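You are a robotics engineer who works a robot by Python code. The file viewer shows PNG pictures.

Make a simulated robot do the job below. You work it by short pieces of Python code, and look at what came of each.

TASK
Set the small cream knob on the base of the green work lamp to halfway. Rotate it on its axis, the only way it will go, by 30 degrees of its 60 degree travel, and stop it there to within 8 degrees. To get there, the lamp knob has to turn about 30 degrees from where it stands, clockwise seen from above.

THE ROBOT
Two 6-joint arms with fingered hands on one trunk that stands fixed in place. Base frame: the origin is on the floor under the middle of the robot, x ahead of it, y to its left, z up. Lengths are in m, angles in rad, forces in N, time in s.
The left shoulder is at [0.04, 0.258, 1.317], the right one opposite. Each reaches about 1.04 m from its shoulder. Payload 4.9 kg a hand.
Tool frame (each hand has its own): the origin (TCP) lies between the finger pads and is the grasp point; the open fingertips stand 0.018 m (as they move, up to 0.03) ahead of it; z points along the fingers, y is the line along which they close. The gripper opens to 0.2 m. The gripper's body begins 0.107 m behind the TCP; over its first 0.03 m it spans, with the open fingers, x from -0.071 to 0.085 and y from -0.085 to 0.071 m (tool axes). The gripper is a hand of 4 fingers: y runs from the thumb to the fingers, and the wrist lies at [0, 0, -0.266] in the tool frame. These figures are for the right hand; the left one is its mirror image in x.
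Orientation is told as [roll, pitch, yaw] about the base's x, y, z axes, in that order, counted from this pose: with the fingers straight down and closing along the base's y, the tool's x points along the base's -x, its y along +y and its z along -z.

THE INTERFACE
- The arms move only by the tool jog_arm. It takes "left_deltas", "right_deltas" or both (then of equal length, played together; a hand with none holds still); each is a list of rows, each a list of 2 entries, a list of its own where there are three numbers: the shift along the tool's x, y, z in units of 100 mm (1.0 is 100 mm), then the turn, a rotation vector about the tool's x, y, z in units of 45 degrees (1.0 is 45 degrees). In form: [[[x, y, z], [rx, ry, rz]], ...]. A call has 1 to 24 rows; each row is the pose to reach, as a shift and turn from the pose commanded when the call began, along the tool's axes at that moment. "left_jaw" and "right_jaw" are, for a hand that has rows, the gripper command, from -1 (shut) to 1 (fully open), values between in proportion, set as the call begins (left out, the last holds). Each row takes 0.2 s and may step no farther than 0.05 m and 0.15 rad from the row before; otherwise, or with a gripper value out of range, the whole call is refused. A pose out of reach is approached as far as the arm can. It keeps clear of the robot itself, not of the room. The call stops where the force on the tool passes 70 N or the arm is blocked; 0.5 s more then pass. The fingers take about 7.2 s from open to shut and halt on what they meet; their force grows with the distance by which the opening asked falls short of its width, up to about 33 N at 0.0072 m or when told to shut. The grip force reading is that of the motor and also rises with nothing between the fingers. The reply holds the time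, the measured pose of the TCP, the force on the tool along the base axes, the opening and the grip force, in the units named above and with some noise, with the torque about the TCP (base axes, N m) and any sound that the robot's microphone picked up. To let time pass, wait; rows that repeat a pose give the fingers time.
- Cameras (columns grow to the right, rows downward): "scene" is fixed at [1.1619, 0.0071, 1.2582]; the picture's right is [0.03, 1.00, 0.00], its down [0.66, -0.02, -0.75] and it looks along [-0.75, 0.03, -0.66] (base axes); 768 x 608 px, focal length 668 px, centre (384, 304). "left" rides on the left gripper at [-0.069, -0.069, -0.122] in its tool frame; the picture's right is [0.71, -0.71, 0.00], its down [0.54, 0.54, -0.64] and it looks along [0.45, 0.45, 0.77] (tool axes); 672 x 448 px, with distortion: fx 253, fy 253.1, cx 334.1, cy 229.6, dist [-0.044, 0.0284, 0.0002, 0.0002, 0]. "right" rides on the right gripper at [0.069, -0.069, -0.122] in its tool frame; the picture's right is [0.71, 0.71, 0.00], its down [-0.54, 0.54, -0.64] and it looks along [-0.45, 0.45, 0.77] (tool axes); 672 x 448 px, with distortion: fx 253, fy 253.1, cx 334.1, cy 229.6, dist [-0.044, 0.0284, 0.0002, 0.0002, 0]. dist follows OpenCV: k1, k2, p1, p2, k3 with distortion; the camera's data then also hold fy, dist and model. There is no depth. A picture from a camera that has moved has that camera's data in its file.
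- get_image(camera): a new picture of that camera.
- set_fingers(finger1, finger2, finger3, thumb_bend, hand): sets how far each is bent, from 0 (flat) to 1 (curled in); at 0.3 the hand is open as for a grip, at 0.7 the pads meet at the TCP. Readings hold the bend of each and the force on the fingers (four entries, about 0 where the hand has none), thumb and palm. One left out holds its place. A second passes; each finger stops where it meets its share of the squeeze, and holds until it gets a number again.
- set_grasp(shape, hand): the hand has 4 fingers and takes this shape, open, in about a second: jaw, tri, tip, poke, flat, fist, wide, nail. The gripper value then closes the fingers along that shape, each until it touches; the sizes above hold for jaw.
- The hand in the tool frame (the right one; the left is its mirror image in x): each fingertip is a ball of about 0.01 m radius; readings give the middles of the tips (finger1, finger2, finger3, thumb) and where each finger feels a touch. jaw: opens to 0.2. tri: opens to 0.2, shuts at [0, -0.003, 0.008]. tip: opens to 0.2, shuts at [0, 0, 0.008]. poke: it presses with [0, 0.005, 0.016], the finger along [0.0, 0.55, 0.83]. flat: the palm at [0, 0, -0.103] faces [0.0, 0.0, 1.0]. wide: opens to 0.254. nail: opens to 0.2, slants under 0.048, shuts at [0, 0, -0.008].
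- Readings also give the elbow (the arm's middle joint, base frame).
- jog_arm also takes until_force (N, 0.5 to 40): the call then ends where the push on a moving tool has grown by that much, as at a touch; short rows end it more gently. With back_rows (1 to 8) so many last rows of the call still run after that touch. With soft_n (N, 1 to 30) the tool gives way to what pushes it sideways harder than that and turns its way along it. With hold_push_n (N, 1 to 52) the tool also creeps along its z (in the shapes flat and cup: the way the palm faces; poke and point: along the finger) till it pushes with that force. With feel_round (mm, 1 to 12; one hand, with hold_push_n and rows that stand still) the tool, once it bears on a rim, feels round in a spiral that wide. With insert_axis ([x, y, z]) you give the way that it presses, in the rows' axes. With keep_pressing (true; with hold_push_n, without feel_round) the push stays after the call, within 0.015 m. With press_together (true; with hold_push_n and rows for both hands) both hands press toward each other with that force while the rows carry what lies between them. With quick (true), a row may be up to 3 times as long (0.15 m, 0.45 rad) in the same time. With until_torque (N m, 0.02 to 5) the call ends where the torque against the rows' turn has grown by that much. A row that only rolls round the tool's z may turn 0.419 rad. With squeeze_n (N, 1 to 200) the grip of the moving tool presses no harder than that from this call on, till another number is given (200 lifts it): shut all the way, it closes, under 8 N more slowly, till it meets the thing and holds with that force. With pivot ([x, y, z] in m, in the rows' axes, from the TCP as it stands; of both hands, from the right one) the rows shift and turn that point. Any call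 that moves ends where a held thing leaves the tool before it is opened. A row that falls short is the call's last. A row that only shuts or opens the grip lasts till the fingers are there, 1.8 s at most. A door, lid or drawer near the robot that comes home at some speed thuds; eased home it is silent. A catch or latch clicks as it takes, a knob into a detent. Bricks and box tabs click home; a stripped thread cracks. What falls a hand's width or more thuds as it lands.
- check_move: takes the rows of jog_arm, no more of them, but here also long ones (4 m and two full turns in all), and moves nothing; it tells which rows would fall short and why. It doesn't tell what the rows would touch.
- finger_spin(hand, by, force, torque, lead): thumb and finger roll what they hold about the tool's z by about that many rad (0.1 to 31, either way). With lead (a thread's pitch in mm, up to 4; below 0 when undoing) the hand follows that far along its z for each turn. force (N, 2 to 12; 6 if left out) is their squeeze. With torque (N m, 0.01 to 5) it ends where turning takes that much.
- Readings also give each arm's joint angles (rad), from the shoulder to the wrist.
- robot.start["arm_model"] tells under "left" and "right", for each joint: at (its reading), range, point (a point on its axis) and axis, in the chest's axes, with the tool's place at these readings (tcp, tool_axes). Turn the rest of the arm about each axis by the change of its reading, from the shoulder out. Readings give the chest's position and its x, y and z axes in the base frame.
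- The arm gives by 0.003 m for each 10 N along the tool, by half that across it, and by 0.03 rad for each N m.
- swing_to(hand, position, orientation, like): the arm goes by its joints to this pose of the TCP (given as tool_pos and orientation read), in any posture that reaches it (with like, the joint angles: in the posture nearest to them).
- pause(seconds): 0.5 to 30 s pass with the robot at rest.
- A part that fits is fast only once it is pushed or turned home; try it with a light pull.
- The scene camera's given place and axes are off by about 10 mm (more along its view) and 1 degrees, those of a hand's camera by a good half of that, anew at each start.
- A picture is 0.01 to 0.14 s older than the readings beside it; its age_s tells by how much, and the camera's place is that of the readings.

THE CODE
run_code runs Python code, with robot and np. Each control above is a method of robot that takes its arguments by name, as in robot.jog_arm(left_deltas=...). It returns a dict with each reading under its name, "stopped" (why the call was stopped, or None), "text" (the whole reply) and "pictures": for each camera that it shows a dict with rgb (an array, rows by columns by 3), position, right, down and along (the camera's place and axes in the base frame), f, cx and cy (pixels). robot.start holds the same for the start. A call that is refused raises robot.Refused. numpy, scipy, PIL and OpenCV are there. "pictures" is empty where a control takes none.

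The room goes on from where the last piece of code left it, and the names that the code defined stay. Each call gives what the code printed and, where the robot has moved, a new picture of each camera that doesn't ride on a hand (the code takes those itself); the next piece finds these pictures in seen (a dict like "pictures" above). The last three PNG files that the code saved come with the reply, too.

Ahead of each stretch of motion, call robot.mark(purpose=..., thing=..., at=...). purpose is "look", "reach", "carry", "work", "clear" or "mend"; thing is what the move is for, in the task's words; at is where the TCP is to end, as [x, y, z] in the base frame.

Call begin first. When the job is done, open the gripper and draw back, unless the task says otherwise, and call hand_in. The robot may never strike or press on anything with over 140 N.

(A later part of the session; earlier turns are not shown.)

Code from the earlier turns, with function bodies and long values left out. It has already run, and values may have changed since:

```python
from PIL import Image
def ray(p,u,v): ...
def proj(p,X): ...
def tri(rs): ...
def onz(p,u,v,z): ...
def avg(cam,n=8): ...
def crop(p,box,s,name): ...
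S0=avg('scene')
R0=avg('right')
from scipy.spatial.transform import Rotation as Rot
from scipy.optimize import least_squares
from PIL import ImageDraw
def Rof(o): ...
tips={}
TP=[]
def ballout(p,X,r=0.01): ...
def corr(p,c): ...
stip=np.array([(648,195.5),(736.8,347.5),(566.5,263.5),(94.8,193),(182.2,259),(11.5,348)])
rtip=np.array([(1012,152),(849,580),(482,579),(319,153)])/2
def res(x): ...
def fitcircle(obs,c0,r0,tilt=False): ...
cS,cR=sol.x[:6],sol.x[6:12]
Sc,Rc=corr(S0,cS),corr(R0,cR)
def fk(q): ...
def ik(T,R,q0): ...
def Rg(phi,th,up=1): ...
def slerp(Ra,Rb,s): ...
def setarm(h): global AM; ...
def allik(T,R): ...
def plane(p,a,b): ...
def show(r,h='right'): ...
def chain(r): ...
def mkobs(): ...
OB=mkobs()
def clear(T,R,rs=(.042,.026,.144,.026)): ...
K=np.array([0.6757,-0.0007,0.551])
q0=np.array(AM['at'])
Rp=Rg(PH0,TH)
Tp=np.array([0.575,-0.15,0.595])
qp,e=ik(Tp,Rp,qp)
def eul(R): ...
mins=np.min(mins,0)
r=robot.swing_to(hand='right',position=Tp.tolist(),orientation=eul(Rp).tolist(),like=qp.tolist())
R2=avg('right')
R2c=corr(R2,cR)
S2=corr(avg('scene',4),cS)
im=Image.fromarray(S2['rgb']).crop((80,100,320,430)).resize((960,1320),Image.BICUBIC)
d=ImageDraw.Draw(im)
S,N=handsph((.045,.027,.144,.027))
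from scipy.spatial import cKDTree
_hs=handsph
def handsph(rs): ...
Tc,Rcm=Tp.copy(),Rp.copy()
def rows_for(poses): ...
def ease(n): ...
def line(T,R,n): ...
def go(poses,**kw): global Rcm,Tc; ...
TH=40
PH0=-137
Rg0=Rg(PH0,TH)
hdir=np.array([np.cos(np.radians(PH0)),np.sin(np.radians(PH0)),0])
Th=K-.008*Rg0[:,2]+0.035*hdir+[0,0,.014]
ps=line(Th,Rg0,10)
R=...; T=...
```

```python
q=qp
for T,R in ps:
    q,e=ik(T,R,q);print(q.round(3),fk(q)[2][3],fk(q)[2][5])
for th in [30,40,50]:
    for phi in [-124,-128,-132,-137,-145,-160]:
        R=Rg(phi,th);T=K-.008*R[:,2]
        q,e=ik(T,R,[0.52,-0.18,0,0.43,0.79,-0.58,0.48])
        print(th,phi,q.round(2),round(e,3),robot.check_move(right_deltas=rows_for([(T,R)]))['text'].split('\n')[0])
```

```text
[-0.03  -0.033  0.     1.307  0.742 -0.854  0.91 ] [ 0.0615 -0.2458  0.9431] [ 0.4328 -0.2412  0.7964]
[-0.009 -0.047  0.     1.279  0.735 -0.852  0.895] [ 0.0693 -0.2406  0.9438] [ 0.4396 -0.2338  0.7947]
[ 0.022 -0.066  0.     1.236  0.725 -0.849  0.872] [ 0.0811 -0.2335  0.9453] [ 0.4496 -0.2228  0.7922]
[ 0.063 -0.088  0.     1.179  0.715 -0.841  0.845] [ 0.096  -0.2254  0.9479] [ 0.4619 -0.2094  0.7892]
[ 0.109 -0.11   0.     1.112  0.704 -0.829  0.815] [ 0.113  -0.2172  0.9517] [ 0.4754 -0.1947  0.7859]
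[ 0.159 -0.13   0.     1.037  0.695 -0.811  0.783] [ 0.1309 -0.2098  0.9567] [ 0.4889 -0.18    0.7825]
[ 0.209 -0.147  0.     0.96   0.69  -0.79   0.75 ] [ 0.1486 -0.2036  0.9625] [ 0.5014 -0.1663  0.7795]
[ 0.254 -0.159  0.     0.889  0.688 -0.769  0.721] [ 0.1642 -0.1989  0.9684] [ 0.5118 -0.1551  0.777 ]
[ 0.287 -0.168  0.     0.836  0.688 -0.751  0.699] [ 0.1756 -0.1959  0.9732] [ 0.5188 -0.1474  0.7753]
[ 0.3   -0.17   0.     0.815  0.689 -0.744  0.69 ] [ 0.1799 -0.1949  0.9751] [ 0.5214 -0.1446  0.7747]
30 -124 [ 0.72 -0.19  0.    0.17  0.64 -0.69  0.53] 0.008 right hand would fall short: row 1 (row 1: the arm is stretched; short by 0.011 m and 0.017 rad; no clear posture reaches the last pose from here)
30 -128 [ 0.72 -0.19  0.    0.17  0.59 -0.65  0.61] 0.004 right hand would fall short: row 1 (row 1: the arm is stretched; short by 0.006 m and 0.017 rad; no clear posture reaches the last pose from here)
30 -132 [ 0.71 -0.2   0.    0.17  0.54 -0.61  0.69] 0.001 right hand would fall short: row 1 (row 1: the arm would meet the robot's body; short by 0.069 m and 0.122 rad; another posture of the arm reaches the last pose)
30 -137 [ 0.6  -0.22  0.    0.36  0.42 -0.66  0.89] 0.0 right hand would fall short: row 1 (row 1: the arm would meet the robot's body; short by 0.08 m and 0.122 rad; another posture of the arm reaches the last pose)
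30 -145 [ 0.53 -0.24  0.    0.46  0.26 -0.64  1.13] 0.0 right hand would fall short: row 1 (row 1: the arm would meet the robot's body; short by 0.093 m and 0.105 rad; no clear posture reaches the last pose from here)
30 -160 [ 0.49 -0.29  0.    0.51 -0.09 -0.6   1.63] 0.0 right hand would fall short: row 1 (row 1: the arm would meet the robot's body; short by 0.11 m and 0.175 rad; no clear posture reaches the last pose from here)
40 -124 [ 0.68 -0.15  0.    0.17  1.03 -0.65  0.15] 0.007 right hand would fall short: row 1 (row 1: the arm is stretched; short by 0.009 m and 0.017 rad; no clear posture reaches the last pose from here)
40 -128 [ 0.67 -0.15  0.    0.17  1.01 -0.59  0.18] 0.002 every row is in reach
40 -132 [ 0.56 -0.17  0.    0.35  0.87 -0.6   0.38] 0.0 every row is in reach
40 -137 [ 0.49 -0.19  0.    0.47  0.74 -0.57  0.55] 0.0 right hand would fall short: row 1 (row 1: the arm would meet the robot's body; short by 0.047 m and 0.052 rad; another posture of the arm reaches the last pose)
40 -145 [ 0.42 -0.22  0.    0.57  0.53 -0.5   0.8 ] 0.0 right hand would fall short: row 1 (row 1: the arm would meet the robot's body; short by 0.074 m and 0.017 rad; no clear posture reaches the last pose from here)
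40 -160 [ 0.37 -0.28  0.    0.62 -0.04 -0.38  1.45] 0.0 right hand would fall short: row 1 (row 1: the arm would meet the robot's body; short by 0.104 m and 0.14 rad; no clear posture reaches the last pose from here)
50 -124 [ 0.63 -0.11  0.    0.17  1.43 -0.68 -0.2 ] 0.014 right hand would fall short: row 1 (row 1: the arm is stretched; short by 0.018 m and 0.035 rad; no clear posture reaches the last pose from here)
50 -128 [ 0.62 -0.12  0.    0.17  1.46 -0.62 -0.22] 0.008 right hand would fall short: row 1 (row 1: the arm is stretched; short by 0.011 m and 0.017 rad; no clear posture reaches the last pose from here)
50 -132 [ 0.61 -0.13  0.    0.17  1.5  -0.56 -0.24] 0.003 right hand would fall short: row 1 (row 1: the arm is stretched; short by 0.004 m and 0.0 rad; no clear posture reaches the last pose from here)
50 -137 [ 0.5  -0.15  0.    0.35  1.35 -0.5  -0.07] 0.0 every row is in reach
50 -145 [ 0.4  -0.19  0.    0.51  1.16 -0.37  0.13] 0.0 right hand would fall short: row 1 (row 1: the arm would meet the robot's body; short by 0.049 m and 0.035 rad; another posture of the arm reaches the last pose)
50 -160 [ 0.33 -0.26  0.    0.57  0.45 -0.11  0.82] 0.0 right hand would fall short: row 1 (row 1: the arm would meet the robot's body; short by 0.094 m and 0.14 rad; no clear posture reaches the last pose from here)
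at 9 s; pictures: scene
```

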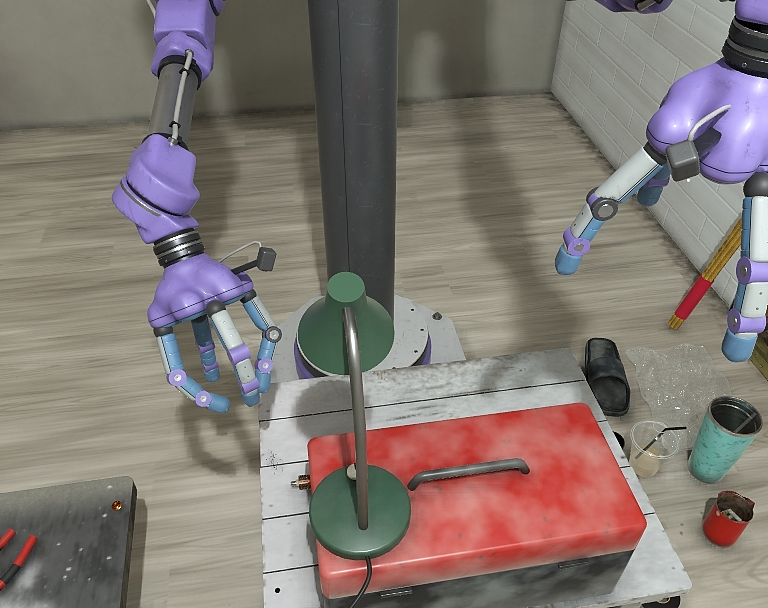

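```python
for th in [34,38,42,46]:
    phis=np.arange(-131,-153,-1.)
    pp=[(K-.008*Rg(-130,40)[:,2],Rg(-130,40))]+[(K-.008*Rg(p,th)[:,2],Rg(p,th)) for p in phis]
    print(th,robot.check_move(right_deltas=rows_for(pp))['text'].split('\n')[0])
    for p in [-129,-131,-133,-139,-141,-143,-145]:
        R=Rg(p,th);q,e=ik(K-.008*R[:,2],R,[0.52,-0.18,0,0.43,0.79,-0.58,0.48]);print('   ',p,'row',int(-p-129),q.round(3),round(e,4))
```

```text
34 right hand would fall short: row 16, 17, 18, 19, 20, 21, 22, 23 (row 16: the arm would meet the robot's body; short by 0.001 m and 0.07 rad; no clear posture reaches the last pose from here)
    -129 row 0 [ 0.696 -0.181  0.     0.17   0.735 -0.6    0.463] 0.0011
    -131 row 2 [ 0.638 -0.187  0.     0.274  0.67  -0.625  0.564] 0.0
    -133 row 4 [ 0.594 -0.193  0.     0.35   0.617 -0.637  0.646] 0.0
    -139 row 10 [ 0.522 -0.213  0.     0.466  0.483 -0.623  0.837] 0.0
    -141 row 12 [ 0.505 -0.22   0.     0.491  0.437 -0.614  0.898] 0.0
    -143 row 14 [ 0.491 -0.227  0.     0.512  0.391 -0.603  0.96 ] 0.0
    -145 row 16 [ 0.478 -0.234  0.     0.529  0.343 -0.593  1.023] 0.0
38 right hand would fall short: row 16, 17, 18, 19, 20, 21, 22, 23 (row 16: the arm would meet the robot's body; short by 0.001 m and 0.052 rad; no clear posture reaches the last pose from here)
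    -129 row 0 [ 0.677 -0.165  0.     0.17   0.912 -0.578  0.285] 0.0003
    -131 row 2 [ 0.595 -0.172  0.     0.319  0.814 -0.611  0.425] 0.0
    -133 row 4 [ 0.557 -0.179  0.     0.384  0.758 -0.61   0.502] 0.0
    -139 row 10 [ 0.484 -0.2    0.     0.497  0.612 -0.577  0.692] 0.0
    -141 row 12 [ 0.467 -0.208  0.     0.522  0.562 -0.562  0.754] 0.0
    -143 row 14 [ 0.452 -0.215  0.     0.543  0.51  -0.546  0.818] 0.0
    -145 row 16 [ 0.439 -0.223  0.     0.56   0.456 -0.531  0.883] 0.0
42 right hand would fall short: row 17, 18, 19, 20, 21, 22, 23 (row 17: the arm would meet the robot's body; short by 0.001 m and 0.07 rad; no clear posture reaches the last pose from here)
    -129 row 0 [ 0.658 -0.15   0.     0.17   1.102 -0.572  0.103] 0.001
    -131 row 2 [ 0.587 -0.157  0.     0.297  1.005 -0.583  0.231] 0.0
    -133 row 4 [ 0.541 -0.164  0.     0.375  0.939 -0.578  0.318] 0.0
    -139 row 10 [ 0.462 -0.187  0.     0.499  0.781 -0.529  0.51 ] 0.0
    -141 row 12 [ 0.444 -0.195  0.     0.526  0.728 -0.509  0.572] 0.0
    -143 row 14 [ 0.427 -0.203  0.     0.548  0.673 -0.488  0.635] 0.0
    -145 row 16 [ 0.413 -0.211  0.     0.567  0.614 -0.466  0.701] 0.0
46 right hand would fall short: row 18, 19, 20, 21, 22, 23 (row 18: the arm would meet the robot's body; short by 0.001 m and 0.07 rad; no clear posture reaches the last pose from here)
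    -129 row 0 [ 0.638 -0.136  0.     0.17   1.291 -0.582 -0.07 ] 0.0033
    -131 row 2 [ 0.633 -0.142  0.     0.17   1.298 -0.549 -0.071] 0.0007
    -133 row 4 [ 0.554 -0.149  0.     0.312  1.178 -0.55   0.076] 0.0
    -139 row 10 [ 0.455 -0.174  0.     0.472  1.004 -0.489  0.28 ] 0.0
    -141 row 12 [ 0.434 -0.182  0.     0.503  0.952 -0.463  0.337] 0.0
    -143 row 14 [ 0.416 -0.191  0.     0.529  0.898 -0.436  0.394] 0.0
    -145 row 16 [ 0.4   -0.199  0.     0.55   0.84  -0.408  0.455] 0.0
at 9 s; pictures: scene
```

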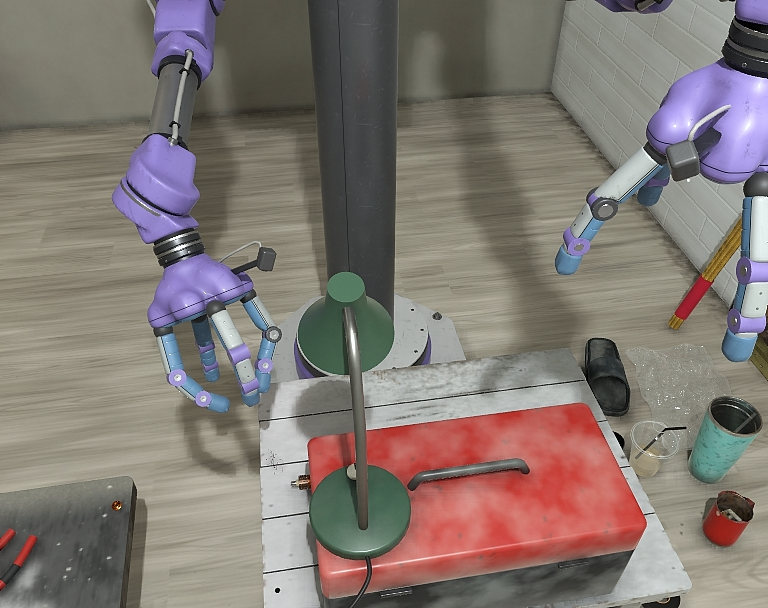

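```python
def RG(phi,th,psi): return Rg(phi,th)@Rot.from_rotvec([0,0,np.radians(psi)]).as_matrix()
def margin(q): return q[1]+0.095+0.245*q[0]
TH=38
FR=(.045,.027,.144,.027)
for s in np.linspace(0,1,5):
    R=RG(-131-10*s,TH,-12+25*s);T=K-.008*R[:,2]+[0,0,.002];q,e=ik(T,R,[0.52,-0.18,0,0.43,0.79,-0.58,0.48]);print(q.round(2),round(margin(q),3),clear(T,R,FR))
Rh=RG(-129,39,-11);hdir=np.array([np.cos(np.radians(-122)),np.sin(np.radians(-122)),0])
Th=K-.008*Rh[:,2]+0.033*hdir+[0,0,.014]
ps=line(Th,Rh,12);q=qp;ok=True
for T,R in ps:
    q,e=ik(T,R,q);c=clear(T,R,FR);print(T,q.round(2),round(margin(q),3),c)
    ok&=margin(q)>0.005 and min(v[0] for v in c.values())>0.02
txt=robot.check_move(right_deltas=rows_for(ps))['text'];print(txt)
if ok and 'every row' in txt:
    r=go(ps)
    R3=avg('right');Image.fromarray(R3['rgb']).resize((1344,896),Image.BICUBIC).save('r1.png')
```

```text
[ 0.57 -0.17  0.    0.36  0.79 -0.63  0.25] 0.063 {'shade': (0.027, 'wrist'), 'stem': (0.029, 'f2'), 'box': (0.014, 'f4'), 'latch': (0.075, 'f4')}
[ 0.53 -0.18  0.    0.43  0.73 -0.63  0.44] 0.044 {'shade': (0.026, 'wrist'), 'stem': (0.03, 'f1'), 'box': (0.016, 'f4'), 'latch': (0.079, 'f4')}
[ 0.5  -0.19  0.    0.48  0.67 -0.61  0.63] 0.028 {'shade': (0.025, 'wrist'), 'stem': (0.023, 'f1'), 'box': (0.007, 'f3'), 'latch': (0.072, 'f3')}
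[ 0.48 -0.2   0.    0.51  0.62 -0.59  0.81] 0.013 {'shade': (0.018, 'cam'), 'stem': (0.017, 'f1'), 'box': (0.013, 'f3'), 'latch': (0.055, 'f3')}
[ 0.46 -0.21  0.    0.54  0.55 -0.57  0.99] -0.001 {'shade': (0.01, 'cam'), 'stem': (0.012, 'f1'), 'box': (0.014, 'f2'), 'latch': (0.037, 'f3')}
[ 0.5766 -0.1477  0.5945] [-0.03 -0.03  0.    1.31  0.75 -0.86  0.9 ] 0.057 {'shade': (0.087, 'cam'), 'stem': (0.166, 'f1'), 'box': (0.075, 'f4'), 'latch': (0.143, 'f4')}
[ 0.5809 -0.1413  0.5932] [-0.01 -0.04  0.    1.29  0.75 -0.86  0.87] 0.054 {'shade': (0.082, 'cam'), 'stem': (0.158, 'f1'), 'box': (0.069, 'f4'), 'latch': (0.137, 'f4')}
[ 0.5875 -0.1317  0.5913] [ 0.02 -0.05  0.    1.25  0.76 -0.87  0.83] 0.05 {'shade': (0.075, 'cam'), 'stem': (0.146, 'f1'), 'box': (0.061, 'f4'), 'latch': (0.129, 'f4')}
[ 0.5958 -0.1196  0.5888] [ 0.05 -0.06  0.    1.2   0.76 -0.87  0.77] 0.046 {'shade': (0.067, 'cam'), 'stem': (0.132, 'f1'), 'box': (0.052, 'f4'), 'latch': (0.119, 'f4')}
[ 0.6051 -0.1058  0.5861] [ 0.1  -0.08  0.    1.14  0.77 -0.88  0.71] 0.043 {'shade': (0.058, 'cam'), 'stem': (0.116, 'f1'), 'box': (0.045, 'f4'), 'latch': (0.108, 'f4')}
[ 0.615  -0.0913  0.5831] [ 0.14 -0.09  0.    1.07  0.78 -0.88  0.65] 0.042 {'shade': (0.051, 'cam'), 'stem': (0.1, 'f1'), 'box': (0.04, 'f4'), 'latch': (0.098, 'f4')}
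[ 0.6249 -0.0768  0.5802] [ 0.2  -0.1   0.    1.    0.78 -0.87  0.58] 0.042 {'shade': (0.045, 'cam'), 'stem': (0.084, 'f1'), 'box': (0.037, 'f4'), 'latch': (0.089, 'f4')}
[ 0.6343 -0.063   0.5774] [ 0.25 -0.11  0.    0.92  0.79 -0.87  0.51] 0.043 {'shade': (0.04, 'palm'), 'stem': (0.071, 'f1'), 'box': (0.034, 'f4'), 'latch': (0.083, 'f4')}
[ 0.6425 -0.0509  0.5749] [ 0.31 -0.12  0.    0.84  0.8  -0.86  0.45] 0.047 {'shade': (0.034, 'palm'), 'stem': (0.06, 'f1'), 'box': (0.031, 'f4'), 'latch': (0.079, 'f4')}
[ 0.6491 -0.0413  0.573 ] [ 0.35 -0.13  0.    0.76  0.8  -0.84  0.4 ] 0.051 {'shade': (0.031, 'palm'), 'stem': (0.053, 'f1'), 'box': (0.029, 'f4'), 'latch': (0.078, 'f4')}
[ 0.6535 -0.0349  0.5717] [ 0.39 -0.14  0.    0.71  0.81 -0.83  0.36] 0.055 {'shade': (0.028, 'palm'), 'stem': (0.049, 'f1'), 'box': (0.027, 'f4'), 'latch': (0.078, 'f4')}
[ 0.655  -0.0326  0.5712] [ 0.4  -0.14  0.    0.69  0.81 -0.83  0.35] 0.056 {'shade': (0.027, 'palm'), 'stem': (0.048, 'f1'), 'box': (0.027, 'f4'), 'latch': (0.078, 'f4')}
every row is in reach
right fingertips at the last pose, as now bent (base frame): [[0.673, 0.003, 0.593], [0.681, -0.042, 0.568], [0.601, -0.143, 0.491], [0.635, -0.015, 0.562]]
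t 11.9 stopped None
  right_tool_pos: [0.6551, -0.033, 0.5719]
  right_orientation: [0.149, 0.666, -2.008]
  right_ft_force: [-0.2, 0.0, 0.7]
  right_wrist_torque: [0.01, 0.02, -0.03]
  right_gripper_width: 0.0374
  right_grip_force: 0.1
  right_shape: fingers
  right_bend: [0.56, 0.63, 0.0, 0.63]
  right_finger forces: [0.0, 0.0, 0.0, 0.1, 0.0, 0.0]
  right_fingertips: [[0.0457, 0.0, 0.0077], [-0.0002, 0.0271, 0.0078], [-0.1457, 0.0005, -0.0124], [0.0004, -0.0265, 0.0086]]
  right_joint angles: [0.401, -0.136, 0.0, 0.684, 0.81, -0.829, 0.349]
  right_elbow: [0.2137, -0.206, 0.9918]
  right joints allow a turn about the tool's z of: [2.618, -3.316]
at 12 s; pictures: scene, r1.png
```

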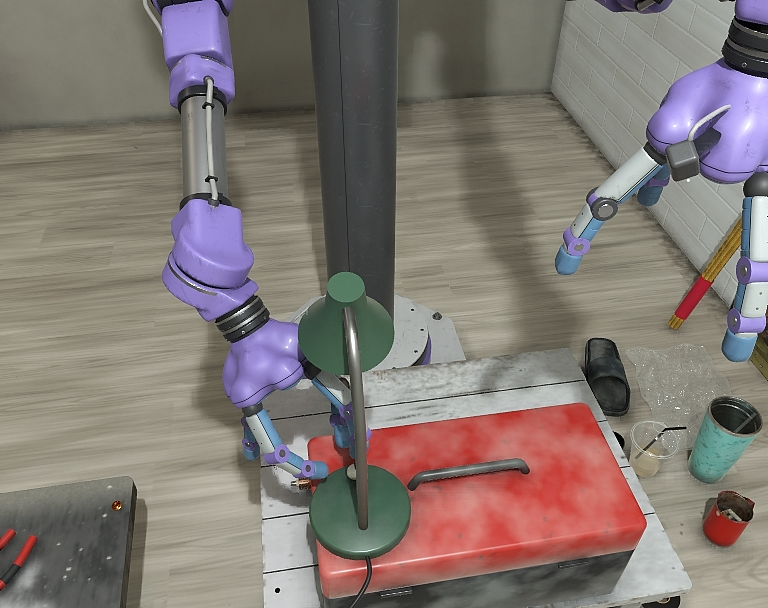

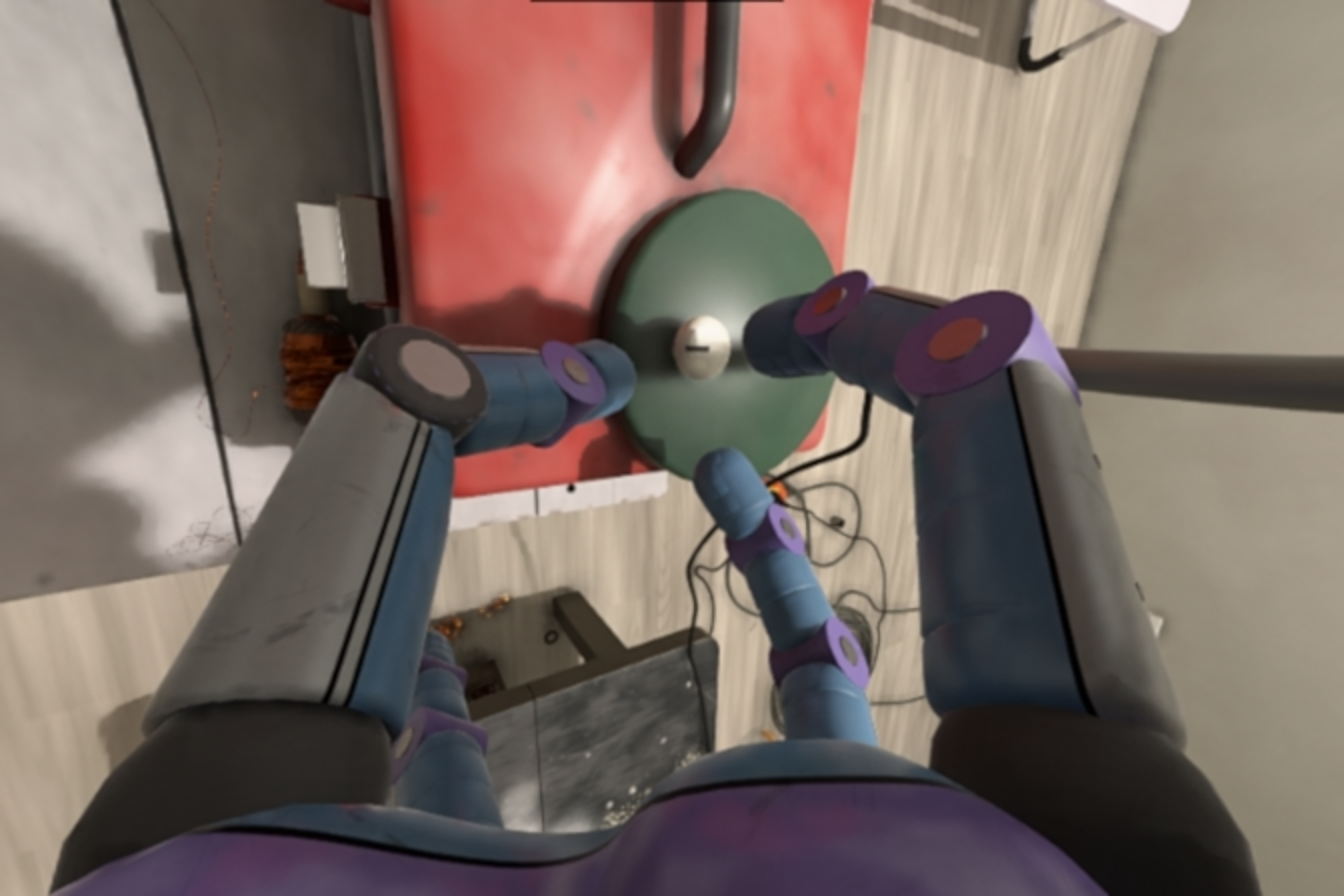

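```python
R3=avg('right',16);S3=avg('scene',8)
crop(R3,(325,150,377,198),20,'r2.png')
crop(S3,(295,410,385,500),12,'s1.png')
crop(R3,(290,80,430,250),7,'r1.png')
print({k:v for k,v in R3.items() if k!='rgb'})
```

```text
{'position': array([ 0.5719, -0.0089,  0.7008]), 'right': array([0.841 , 0.1494, 0.5201]), 'down': array([ 0.0301, -0.9725,  0.2306]), 'along': array([ 0.5403, -0.1783, -0.8224]), 'f': 253.0, 'cx': 334.1, 'cy': 229.6, 'fy': 253.1, 'dist': array([-0.044 ,  0.0284,  0.0002,  0.0002,  0.    ]), 'model': 'radial', 'age_s': 0.099}
at 12 s; pictures: r2.png, s1.png, r1.png
```

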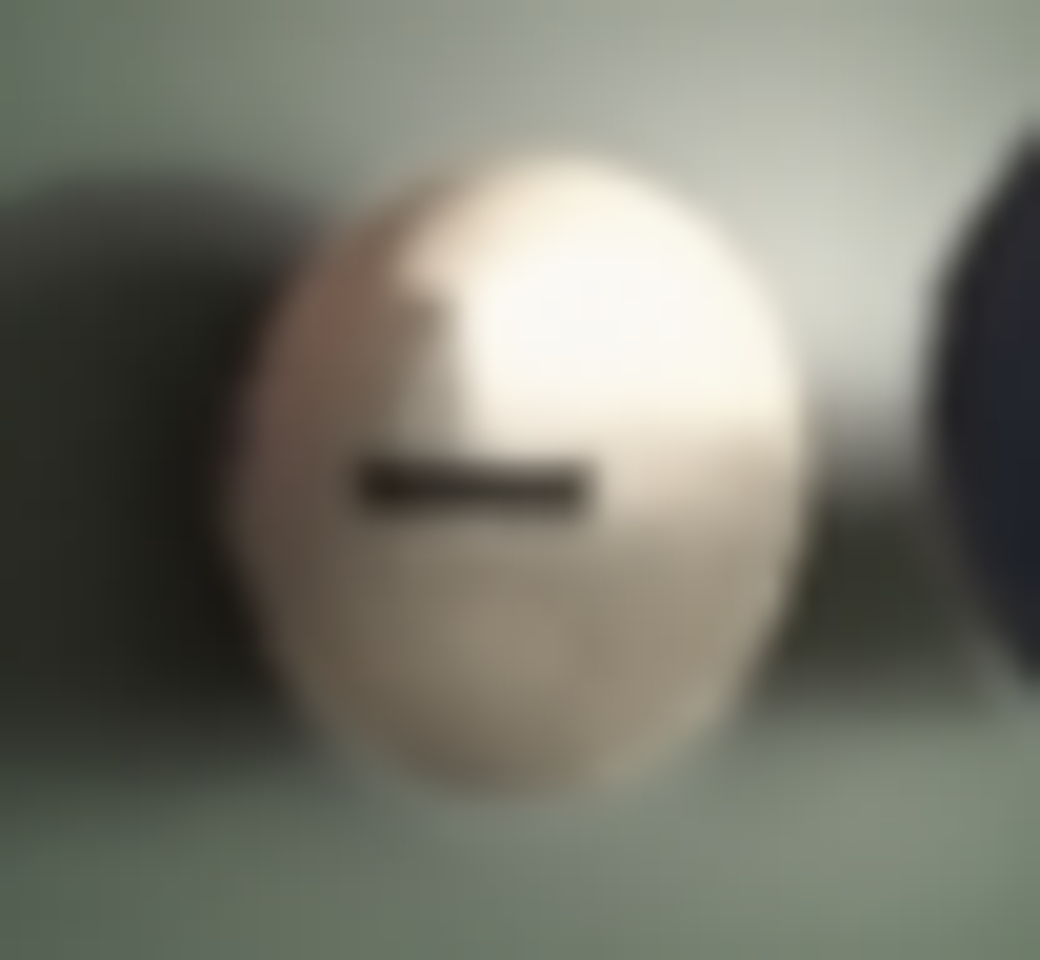

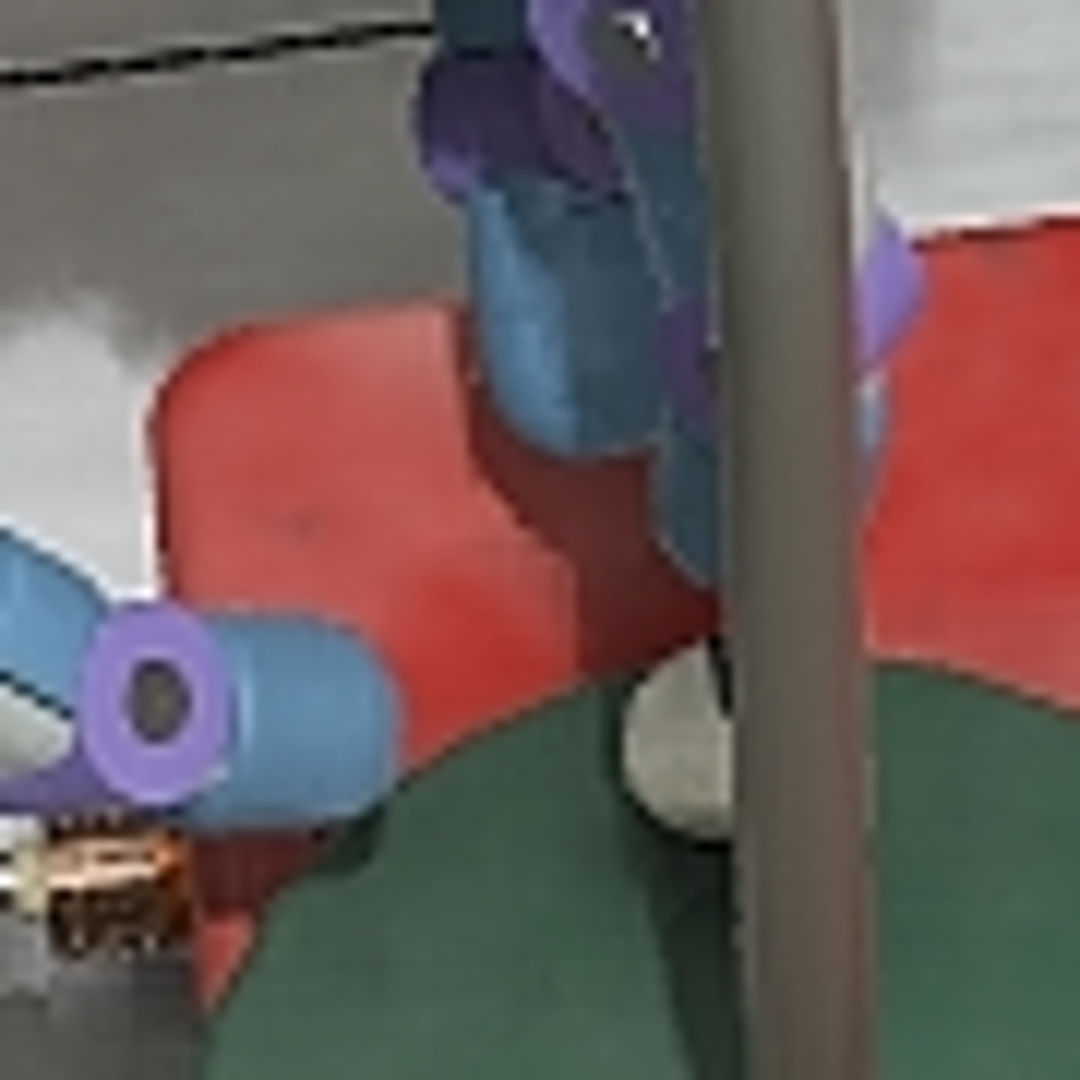

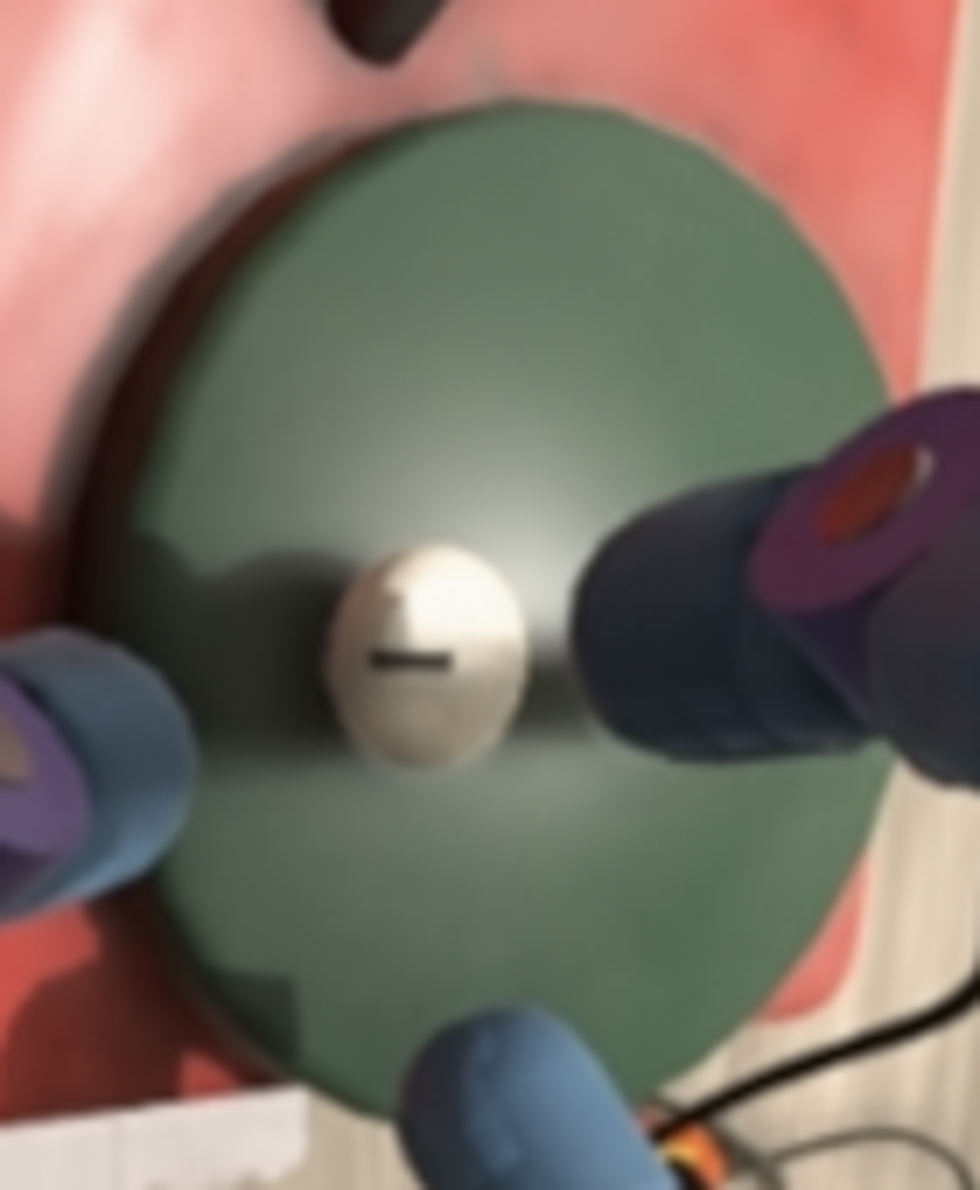

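```python
crop(R2,(300,0,450,90),8,'r2.png')
W=Image.new('RGB',(1500,900))
def tile(p,u,v,k,n=10,s=15):
    b=(int(u)-n,int(v)-n,int(u)+n,int(v)+n);im=Image.fromarray(p['rgb']).crop(b).resize((2*n*s,2*n*s),Image.BICUBIC)
    d=ImageDraw.Draw(im);x,y=(u-b[0])*s,(v-b[1])*s;d.line((x-8,y,x+8,y),fill='cyan');d.line((x,y-8,x,y+8),fill='cyan');W.paste(im,(k%5*300,k//5*300))
L=[(R0,358.5,135.3),(R2,330.8,151.5),(R3,285.5,244.2),(S0,278,590.5),(S0,354.4,463.1),
(R0,456.4,141.4),(R2,196.5,52),(R3,154,143.5),(R0,463.3,148.3),(R2,176,13.5),(R3,149,102),(R0,419.8,192.8),(R3,348.75,174.4),(R3,215,104),(R3,294,52)]
for k,a in enumerate(L): tile(*a,k)
W.save('tips.png')
```

```text
at 12 s; pictures: r2.png, tips.png
```

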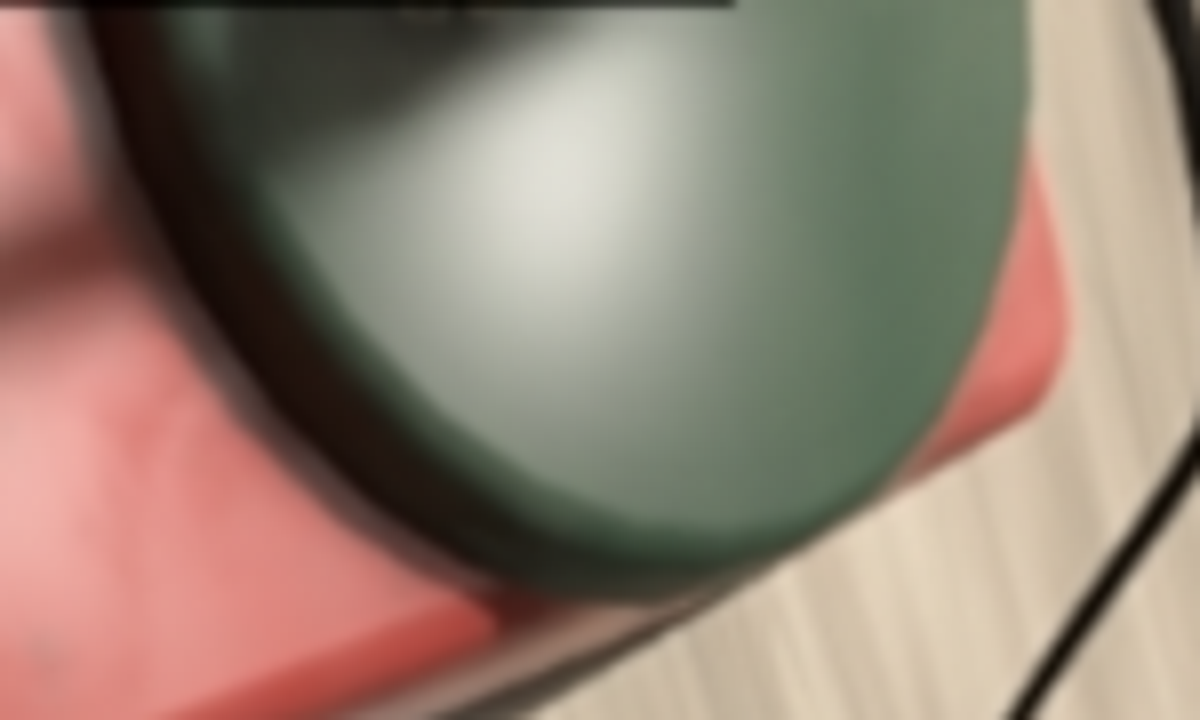

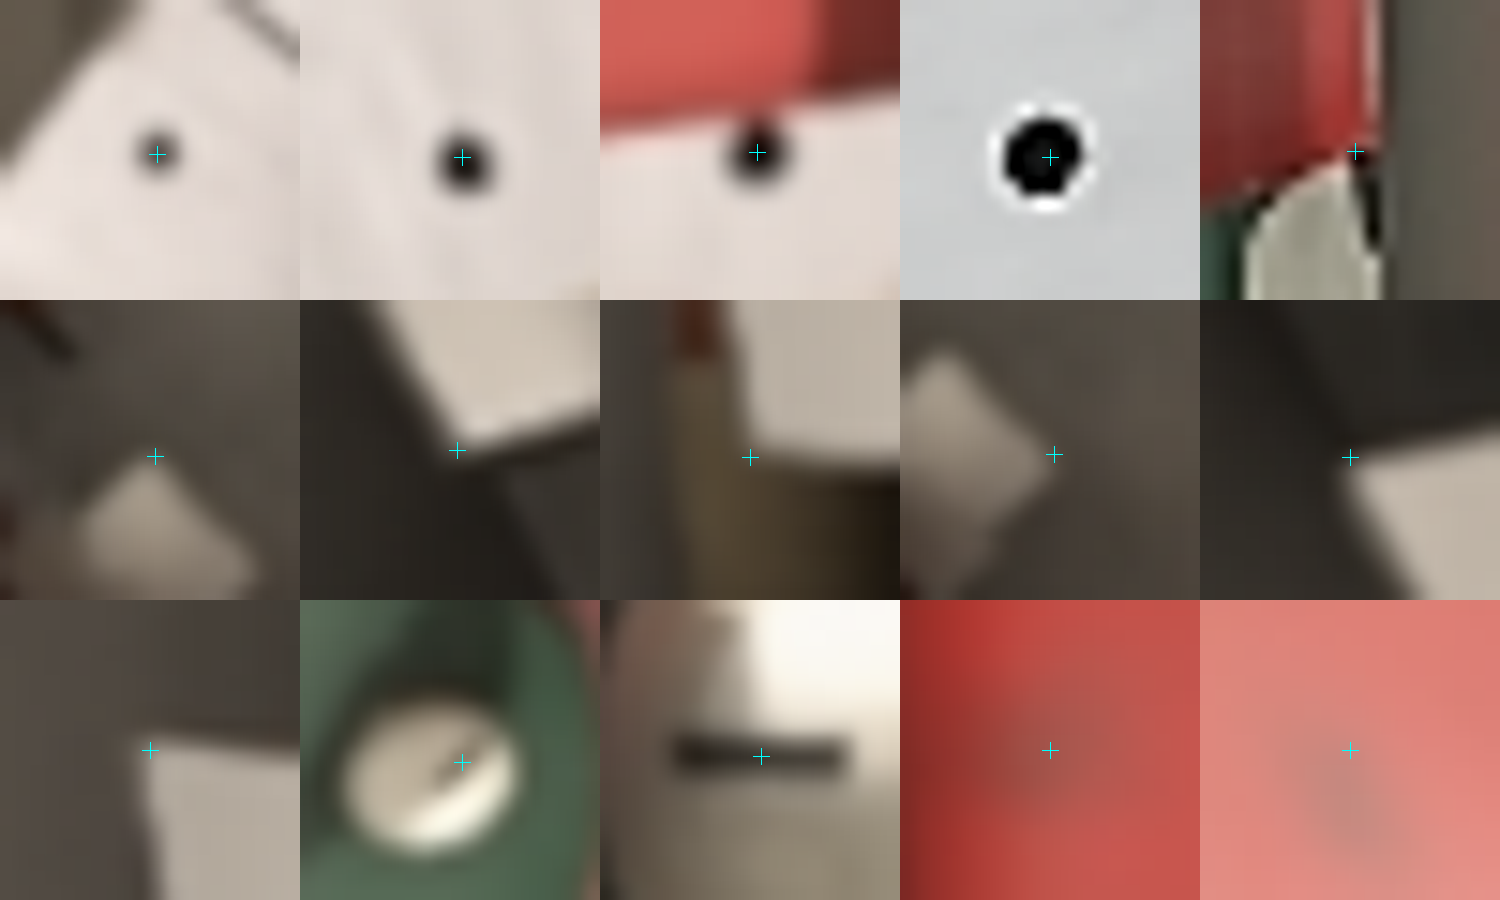

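```python
V={'S':S0,'0':R0,'2':R2,'3':R3}
F={'hole':{'0':(358.5,135.2),'2':(331,151.9),'3':(285.5,244.2),'S':(277.5,590.4)},
'ln':{'0':(456.4,141.2),'2':(197,52.2),'3':(154.2,143.6)},'lf':{'0':(463.3,148.8),'2':(175.8,14),'3':(148.3,101.4)},
'knob':{'0':(417.6,193.7),'3':(350.75,173.9),'S':(356,471.8)},
'pin':{'0':(418,194.1),'3':(354.6,174.5)},'pout':{'0':(421.5,191.2),'3':(342.8,174.3),'S':(354.9,463.2)},
'stem':{'S':(363.1,526.2),'0':(394.3,210.4)},'handle':{'S':(411.5,487.5),'0':(430.3,204.5),'3':(345,80)},
'spot':{'3':(294,55),'0':(446.3,194.5),'S':(413,458.5)}}
X0=[tri([ray(corr(V[k],cS if k=='S' else cR),*uv) for k,uv in f.items()])[0] for f in F.values()]
sil=[('3',290+u/7,80+v/7) for u,v in [(530,99),(620,110),(700,145),(780,208),(840,300),(886,395),(880,810),(830,920),(770,1010),(690,1085),(370,1112),(430,118)]]
sil+=[('2',300+u/8,v/8) for u,v in [(1028,30),(1029,130),(1005,260),(960,380),(900,470),(820,532),(620,600),(470,570),(330,480),(200,305),(115,110)]]
sil+=[('0',370+u/14,165+v/14) for u,v in [(140,660),(260,750),(450,772),(650,710),(780,580),(836,400),(520,102),(250,192),(75,480)]]
sil+=[('S',300+u/8,440+v/8) for u,v in [(74,560),(130,385),(250,262),(600,206),(750,278),(850,410),(887,550),(480,958),(250,892),(740,852)]]
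tt=np.linspace(0,2*np.pi,721)
def sild(o,d,b):
    cx,cy,Rb,zt,zb=b;fr=0.004;out=[]
    a=np.cross(d,[0,0,1]);a/=np.linalg.norm(a);c=np.cross(d,a)
    n=np.cos(tt)[:,None]*a+np.sin(tt)[:,None]*c;nh=np.hypot(n[:,0],n[:,1])
    sup=n[:,0]*cx+n[:,1]*cy+np.maximum((Rb-fr)*nh+n[:,2]*(zt-fr)+fr,Rb*nh+n[:,2]*zb)
    return (n@o-sup).max()
T3=np.array(r['right_tool_pos']);Rm3=Rof(r['right_orientation']);tips3=T3+np.array([[.0457,0,.008],[0,.027,.008],[0,-.027,.008]])@Rm3.T
def res2(x):
    C={k:corr(p,x[:6] if k=='S' else x[6:12]) for k,p in V.items()}
    e=[x[:3]/[.01,.01,.02],x[3:6]/.017,x[6:9]/.005,x[9:12]/.008]
    e.append((proj(C['S'],np.array([t[0] for t in TP]))-stip).ravel()/1.2)
    e.append((proj(C['S'],tips3[1])[0]-[295+305/12,410+722/12])/.8)
    e.append((proj(C['0'],tips['right'])-rtip).ravel()/np.repeat([2,1,1,2],2))
    for f,X in zip(F.values(),x[17:].reshape(-1,3)):
        for k,uv in f.items(): e.append((proj(C[k],X)[0]-uv)/.5)
    for k,u,v in sil:
        o,d=ray(C[k],u,v);e.append([sild(o,d,x[12:17])/np.linalg.norm(o-K)*C[k]['f']/.5])
    return np.concatenate(e)
s2=least_squares(res2,np.r_[cS,cR,.711,.0035,.06,.54,.522,np.ravel(X0)],loss='soft_l1',x_scale=.001)
cS,cR=s2.x[:6],s2.x[6:12];sd=np.sqrt(np.diag(np.linalg.inv(s2.jac.T@s2.jac)))
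print(cS,cR,sd[6:12]);print('base',s2.x[12:17],sd[12:17]);print(s2.fun.round(1))
PT=dict(zip(F,s2.x[17:].reshape(-1,3)))
for k,X in PT.items(): print(k,X)
R3c=corr(R3,cR)
print('diam',32.7/253*np.linalg.norm(PT['knob']-R3c['position'])*np.cos(0.22)**2)
zp=(PT['pin'][2]+PT['pout'][2])/2
d=onz(R3c,342.8,174.3,zp)-onz(R3c,354.6,174.5,zp);print('pointer',np.degrees(np.arctan2(d[1],d[0]))%360)
d=PT['knob']-PT['stem'];print('lamp axis',np.degrees(np.arctan2(d[1],d[0]))%360)
im=Image.fromarray(R3['rgb']).crop((260,130,420,280)).resize((1120,1050),Image.BICUBIC);dr=ImageDraw.Draw(im)
for X in tips3: dr.line([tuple((q-[260,130])*7) for q in ballout(R3c,X)],fill='red')
im.save('r1.png')
```

```text
[ 0.0085 -0.0064  0.0117 -0.0094  0.002  -0.005 ] [ 0.0011 -0.001  -0.0004 -0.0012 -0.0038  0.0076] [0.0008 0.0007 0.0008 0.0017 0.0021 0.0018]
base [0.7126 0.0042 0.0612 0.534  0.519 ] [0.0007 0.0004 0.0003 0.001  0.0012]
[ 0.9 -0.6  0.6 -0.6  0.1 -0.3  0.2 -0.2 -0.1 -0.1 -0.5  0.9 -0.2  1.
 -0.6 -0.2  1.4  0.1 -0.5  0.1 -0.1 -0.8  0.4  0.1 -0.2 -3.1 -0.6  0.5
  2.3 -0.9  2.1  0.7  0.9  2.1 -0.  -0.1  0.   0.  -0.1  0.7  0.6  0.1
 -1.7  0.3  0.9 -0.  -0.9 -0.3 -0.3  0.3  1.5  0.1 -0.7 -0.5  0.3 -0.8
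  0.2  0.   0.1  0.1 -0.   0.5 -0.1  0.1  0.5  0.   0.   0.  -0.1  0.2
  0.2 -0.2 -0.7 -0.2  2.6 -0.7 -0.8  1.2 -0.3  0.6 -0.1 -0.   0.7  0.6
 -0.4  0.4  0.5  0.7  0.5  0.6 -1.7 -0.6 -0.6 -0.3  1.4  2.7 -3.3 -0.2
 -0.4  0.4 -0.1  0.1  0.8  0.5  0.   1.5  2.4  0.4 -0.8 -0.2  0.2 -0.1
  0.4 -1.1 -1.8 -0.9 -1.7  0.1 -0.1 -0.9 -0.5 -0.2  0.4 -0.5  1.  -0.1
 -1.1 -2.5]
hole [ 0.7228 -0.1135  0.3378]
ln [0.558 0.002 0.475]
lf [0.5545 0.0292 0.4755]
knob [0.6772 0.0001 0.5521]
pin [ 0.6777 -0.0001  0.5559]
pout [ 0.6677 -0.0013  0.5564]
stem [0.7437 0.0082 0.5405]
handle [0.6806 0.0709 0.5205]
spot [0.6379 0.0736 0.5204]
diam 0.022472233335619284
pointer 187.15829149377367
lamp axis 186.91622246775594
at 12 s; pictures: r1.png
```

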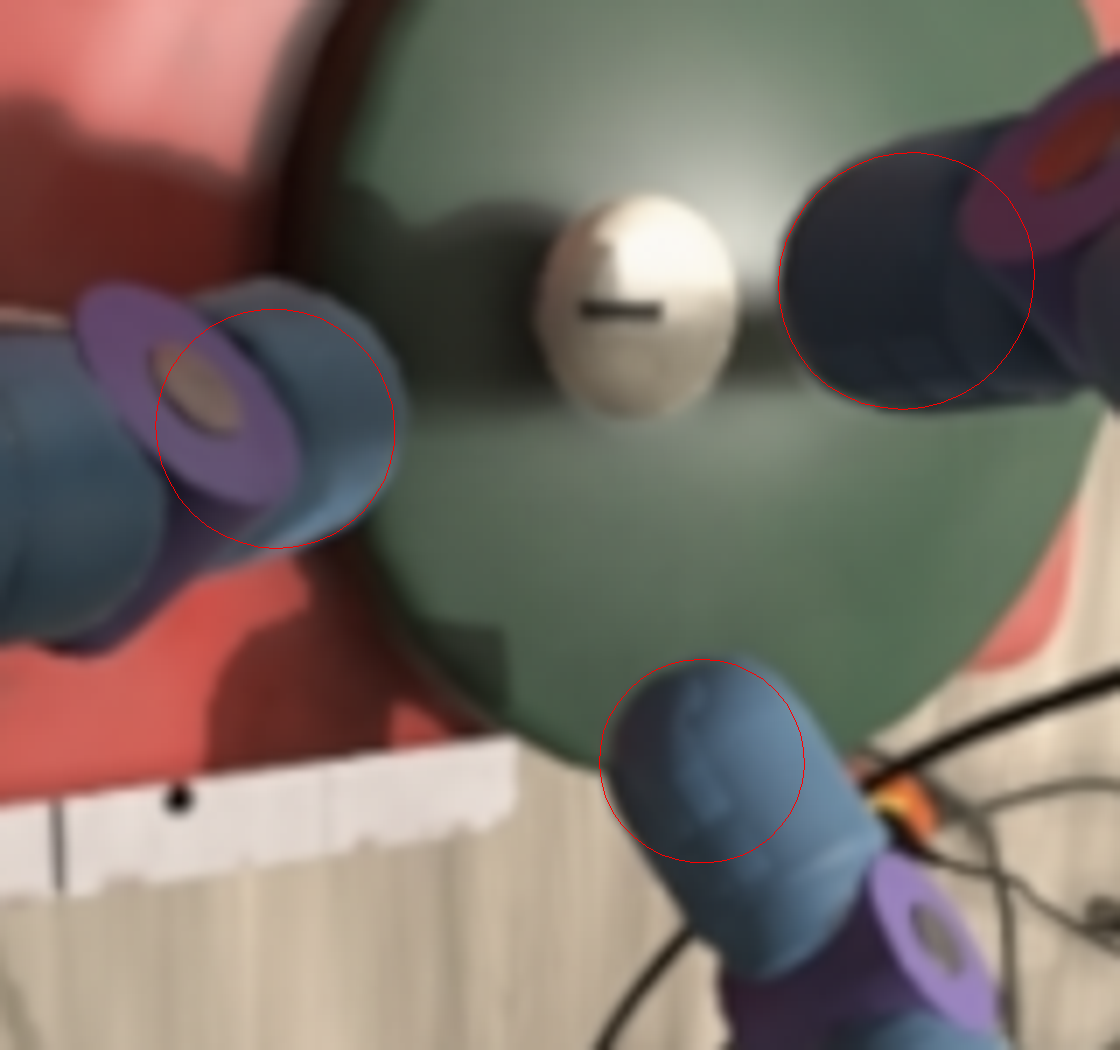

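```python
K=np.array([0.6773,0.0,0.5525]);A0=187.1
def gp(phi,psi,dz=0,th=38):
    R=RG(phi,th,psi);return K+[0,0,dz]-.008*R[:,2],R
def lineaz(R): return np.degrees(np.arctan2(R[1,1],R[0,1]))
turn=[gp(-131.5-9*s,-17+26*s,.0012*s) for s in np.linspace(0,1,7)]
for T,R in turn:
    q,e=ik(T,R,[0.52,-0.18,0,0.43,0.79,-0.58,0.48]);print(round(lineaz(R),1),q.round(2),round(e,4),round(margin(q),3),clear(T,R,FR))
ps=line(*turn[0],10)
txt=robot.check_move(right_deltas=rows_for(ps+turn))['text'];print(txt)
assert 'every row' in txt
robot.mark(purpose='reach',thing='lamp knob',at=turn[0][0].tolist())
r=go(ps,until_force=4,squeeze_n=6)
print('err',np.array(r['right_tool_pos'])-Tc,Rot.from_matrix(Rof(r['right_orientation'])@Rcm.T).as_rotvec())
def look(r):
    p=corr(avg('right',12),cR);s=corr(avg('scene',6),cS)
    T=np.array(r['right_tool_pos']);R=Rof(r['right_orientation']);tp=T+np.array(r['right_fingertips'])@R.T;print('tips',tp)
    im=Image.fromarray(p['rgb']).crop((270,150,400,270)).resize((1040,960),Image.BICUBIC);dr=ImageDraw.Draw(im)
    u,v=(proj(p,PT['knob'])[0]-[270,150])*8;dr.ellipse((u-3,v-3,u+3,v+3),fill='red')
    im.save('r1.png');crop(s,(290,420,420,570),7,'s1.png');return p,s
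R4,S4=look(r)
```

```text
-28.0 [ 0.59 -0.17  0.    0.33  0.8  -0.61  0.15] 0.0 0.065 {'shade': (0.026, 'wrist'), 'stem': (0.026, 'f2'), 'box': (0.013, 'f4'), 'latch': (0.074, 'f4')}
-33.0 [ 0.56 -0.18  0.    0.38  0.75 -0.61  0.29] 0.0 0.052 {'shade': (0.025, 'wrist'), 'stem': (0.028, 'f2'), 'box': (0.014, 'f4'), 'latch': (0.076, 'f4')}
-37.9 [ 0.54 -0.19  0.    0.42  0.72 -0.61  0.41] 0.0 0.041 {'shade': (0.024, 'wrist'), 'stem': (0.03, 'f2'), 'box': (0.015, 'f4'), 'latch': (0.079, 'f4')}
-42.8 [ 0.52 -0.19  0.    0.46  0.68 -0.6   0.54] 0.0 0.031 {'shade': (0.024, 'wrist'), 'stem': (0.026, 'f1'), 'box': (0.01, 'f3'), 'latch': (0.079, 'f3')}
-47.8 [ 0.5  -0.2   0.    0.48  0.64 -0.59  0.66] 0.0 0.021 {'shade': (0.023, 'wrist'), 'stem': (0.022, 'f1'), 'box': (0.006, 'f3'), 'latch': (0.069, 'f3')}
-52.7 [ 0.48 -0.2   0.    0.51  0.61 -0.58  0.79] 0.0 0.012 {'shade': (0.019, 'cam'), 'stem': (0.017, 'f1'), 'box': (0.01, 'f3'), 'latch': (0.058, 'f3')}
-57.6 [ 0.47 -0.21  0.    0.53  0.57 -0.57  0.91] 0.0 0.003 {'shade': (0.014, 'cam'), 'stem': (0.013, 'f1'), 'box': (0.016, 'f2'), 'latch': (0.046, 'f3')}
every row is in reach
right fingertips at the last pose, as now bent (base frame): [[0.709, 0.017, 0.581], [0.692, -0.023, 0.551], [0.565, -0.063, 0.481], [0.663, 0.023, 0.556]]
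t 14.5 stopped None
  right_tool_pos: [0.6724, -0.004, 0.5584]
  right_orientation: [0.225, 0.632, -1.927]
  right_ft_force: [-1.0, 0.4, -0.4]
  right_wrist_torque: [0.01, -0.03, -0.01]
  right_gripper_width: 0.0374
  right_grip_force: 0.1
  right_shape: fingers
  right_bend: [0.56, 0.63, 0.0, 0.63]
  right_finger forces: [0.0, 0.0, 0.0, 0.0, 0.0, 0.0]
  right_fingertips: [[0.0457, 0.0, 0.0077], [-0.0002, 0.0271, 0.0078], [-0.1457, 0.0005, -0.0124], [0.0004, -0.0265, 0.0086]]
  right_joint angles: [0.576, -0.175, 0.0, 0.356, 0.794, -0.616, 0.161]
  right_elbow: [0.2658, -0.1936, 1.0275]
  right joints allow a turn about the tool's z of: [2.793, -3.142]
err [-0.0016 -0.0003 -0.0004] [ 0.0022 -0.0012 -0.0022]
tips [[ 0.6884  0.0341  0.5793]
 [ 0.6991 -0.0131  0.557 ]
 [ 0.6268 -0.1201  0.4822]
 [ 0.653   0.0126  0.5471]]
at 14 s; pictures: scene, r1.png, s1.png
```

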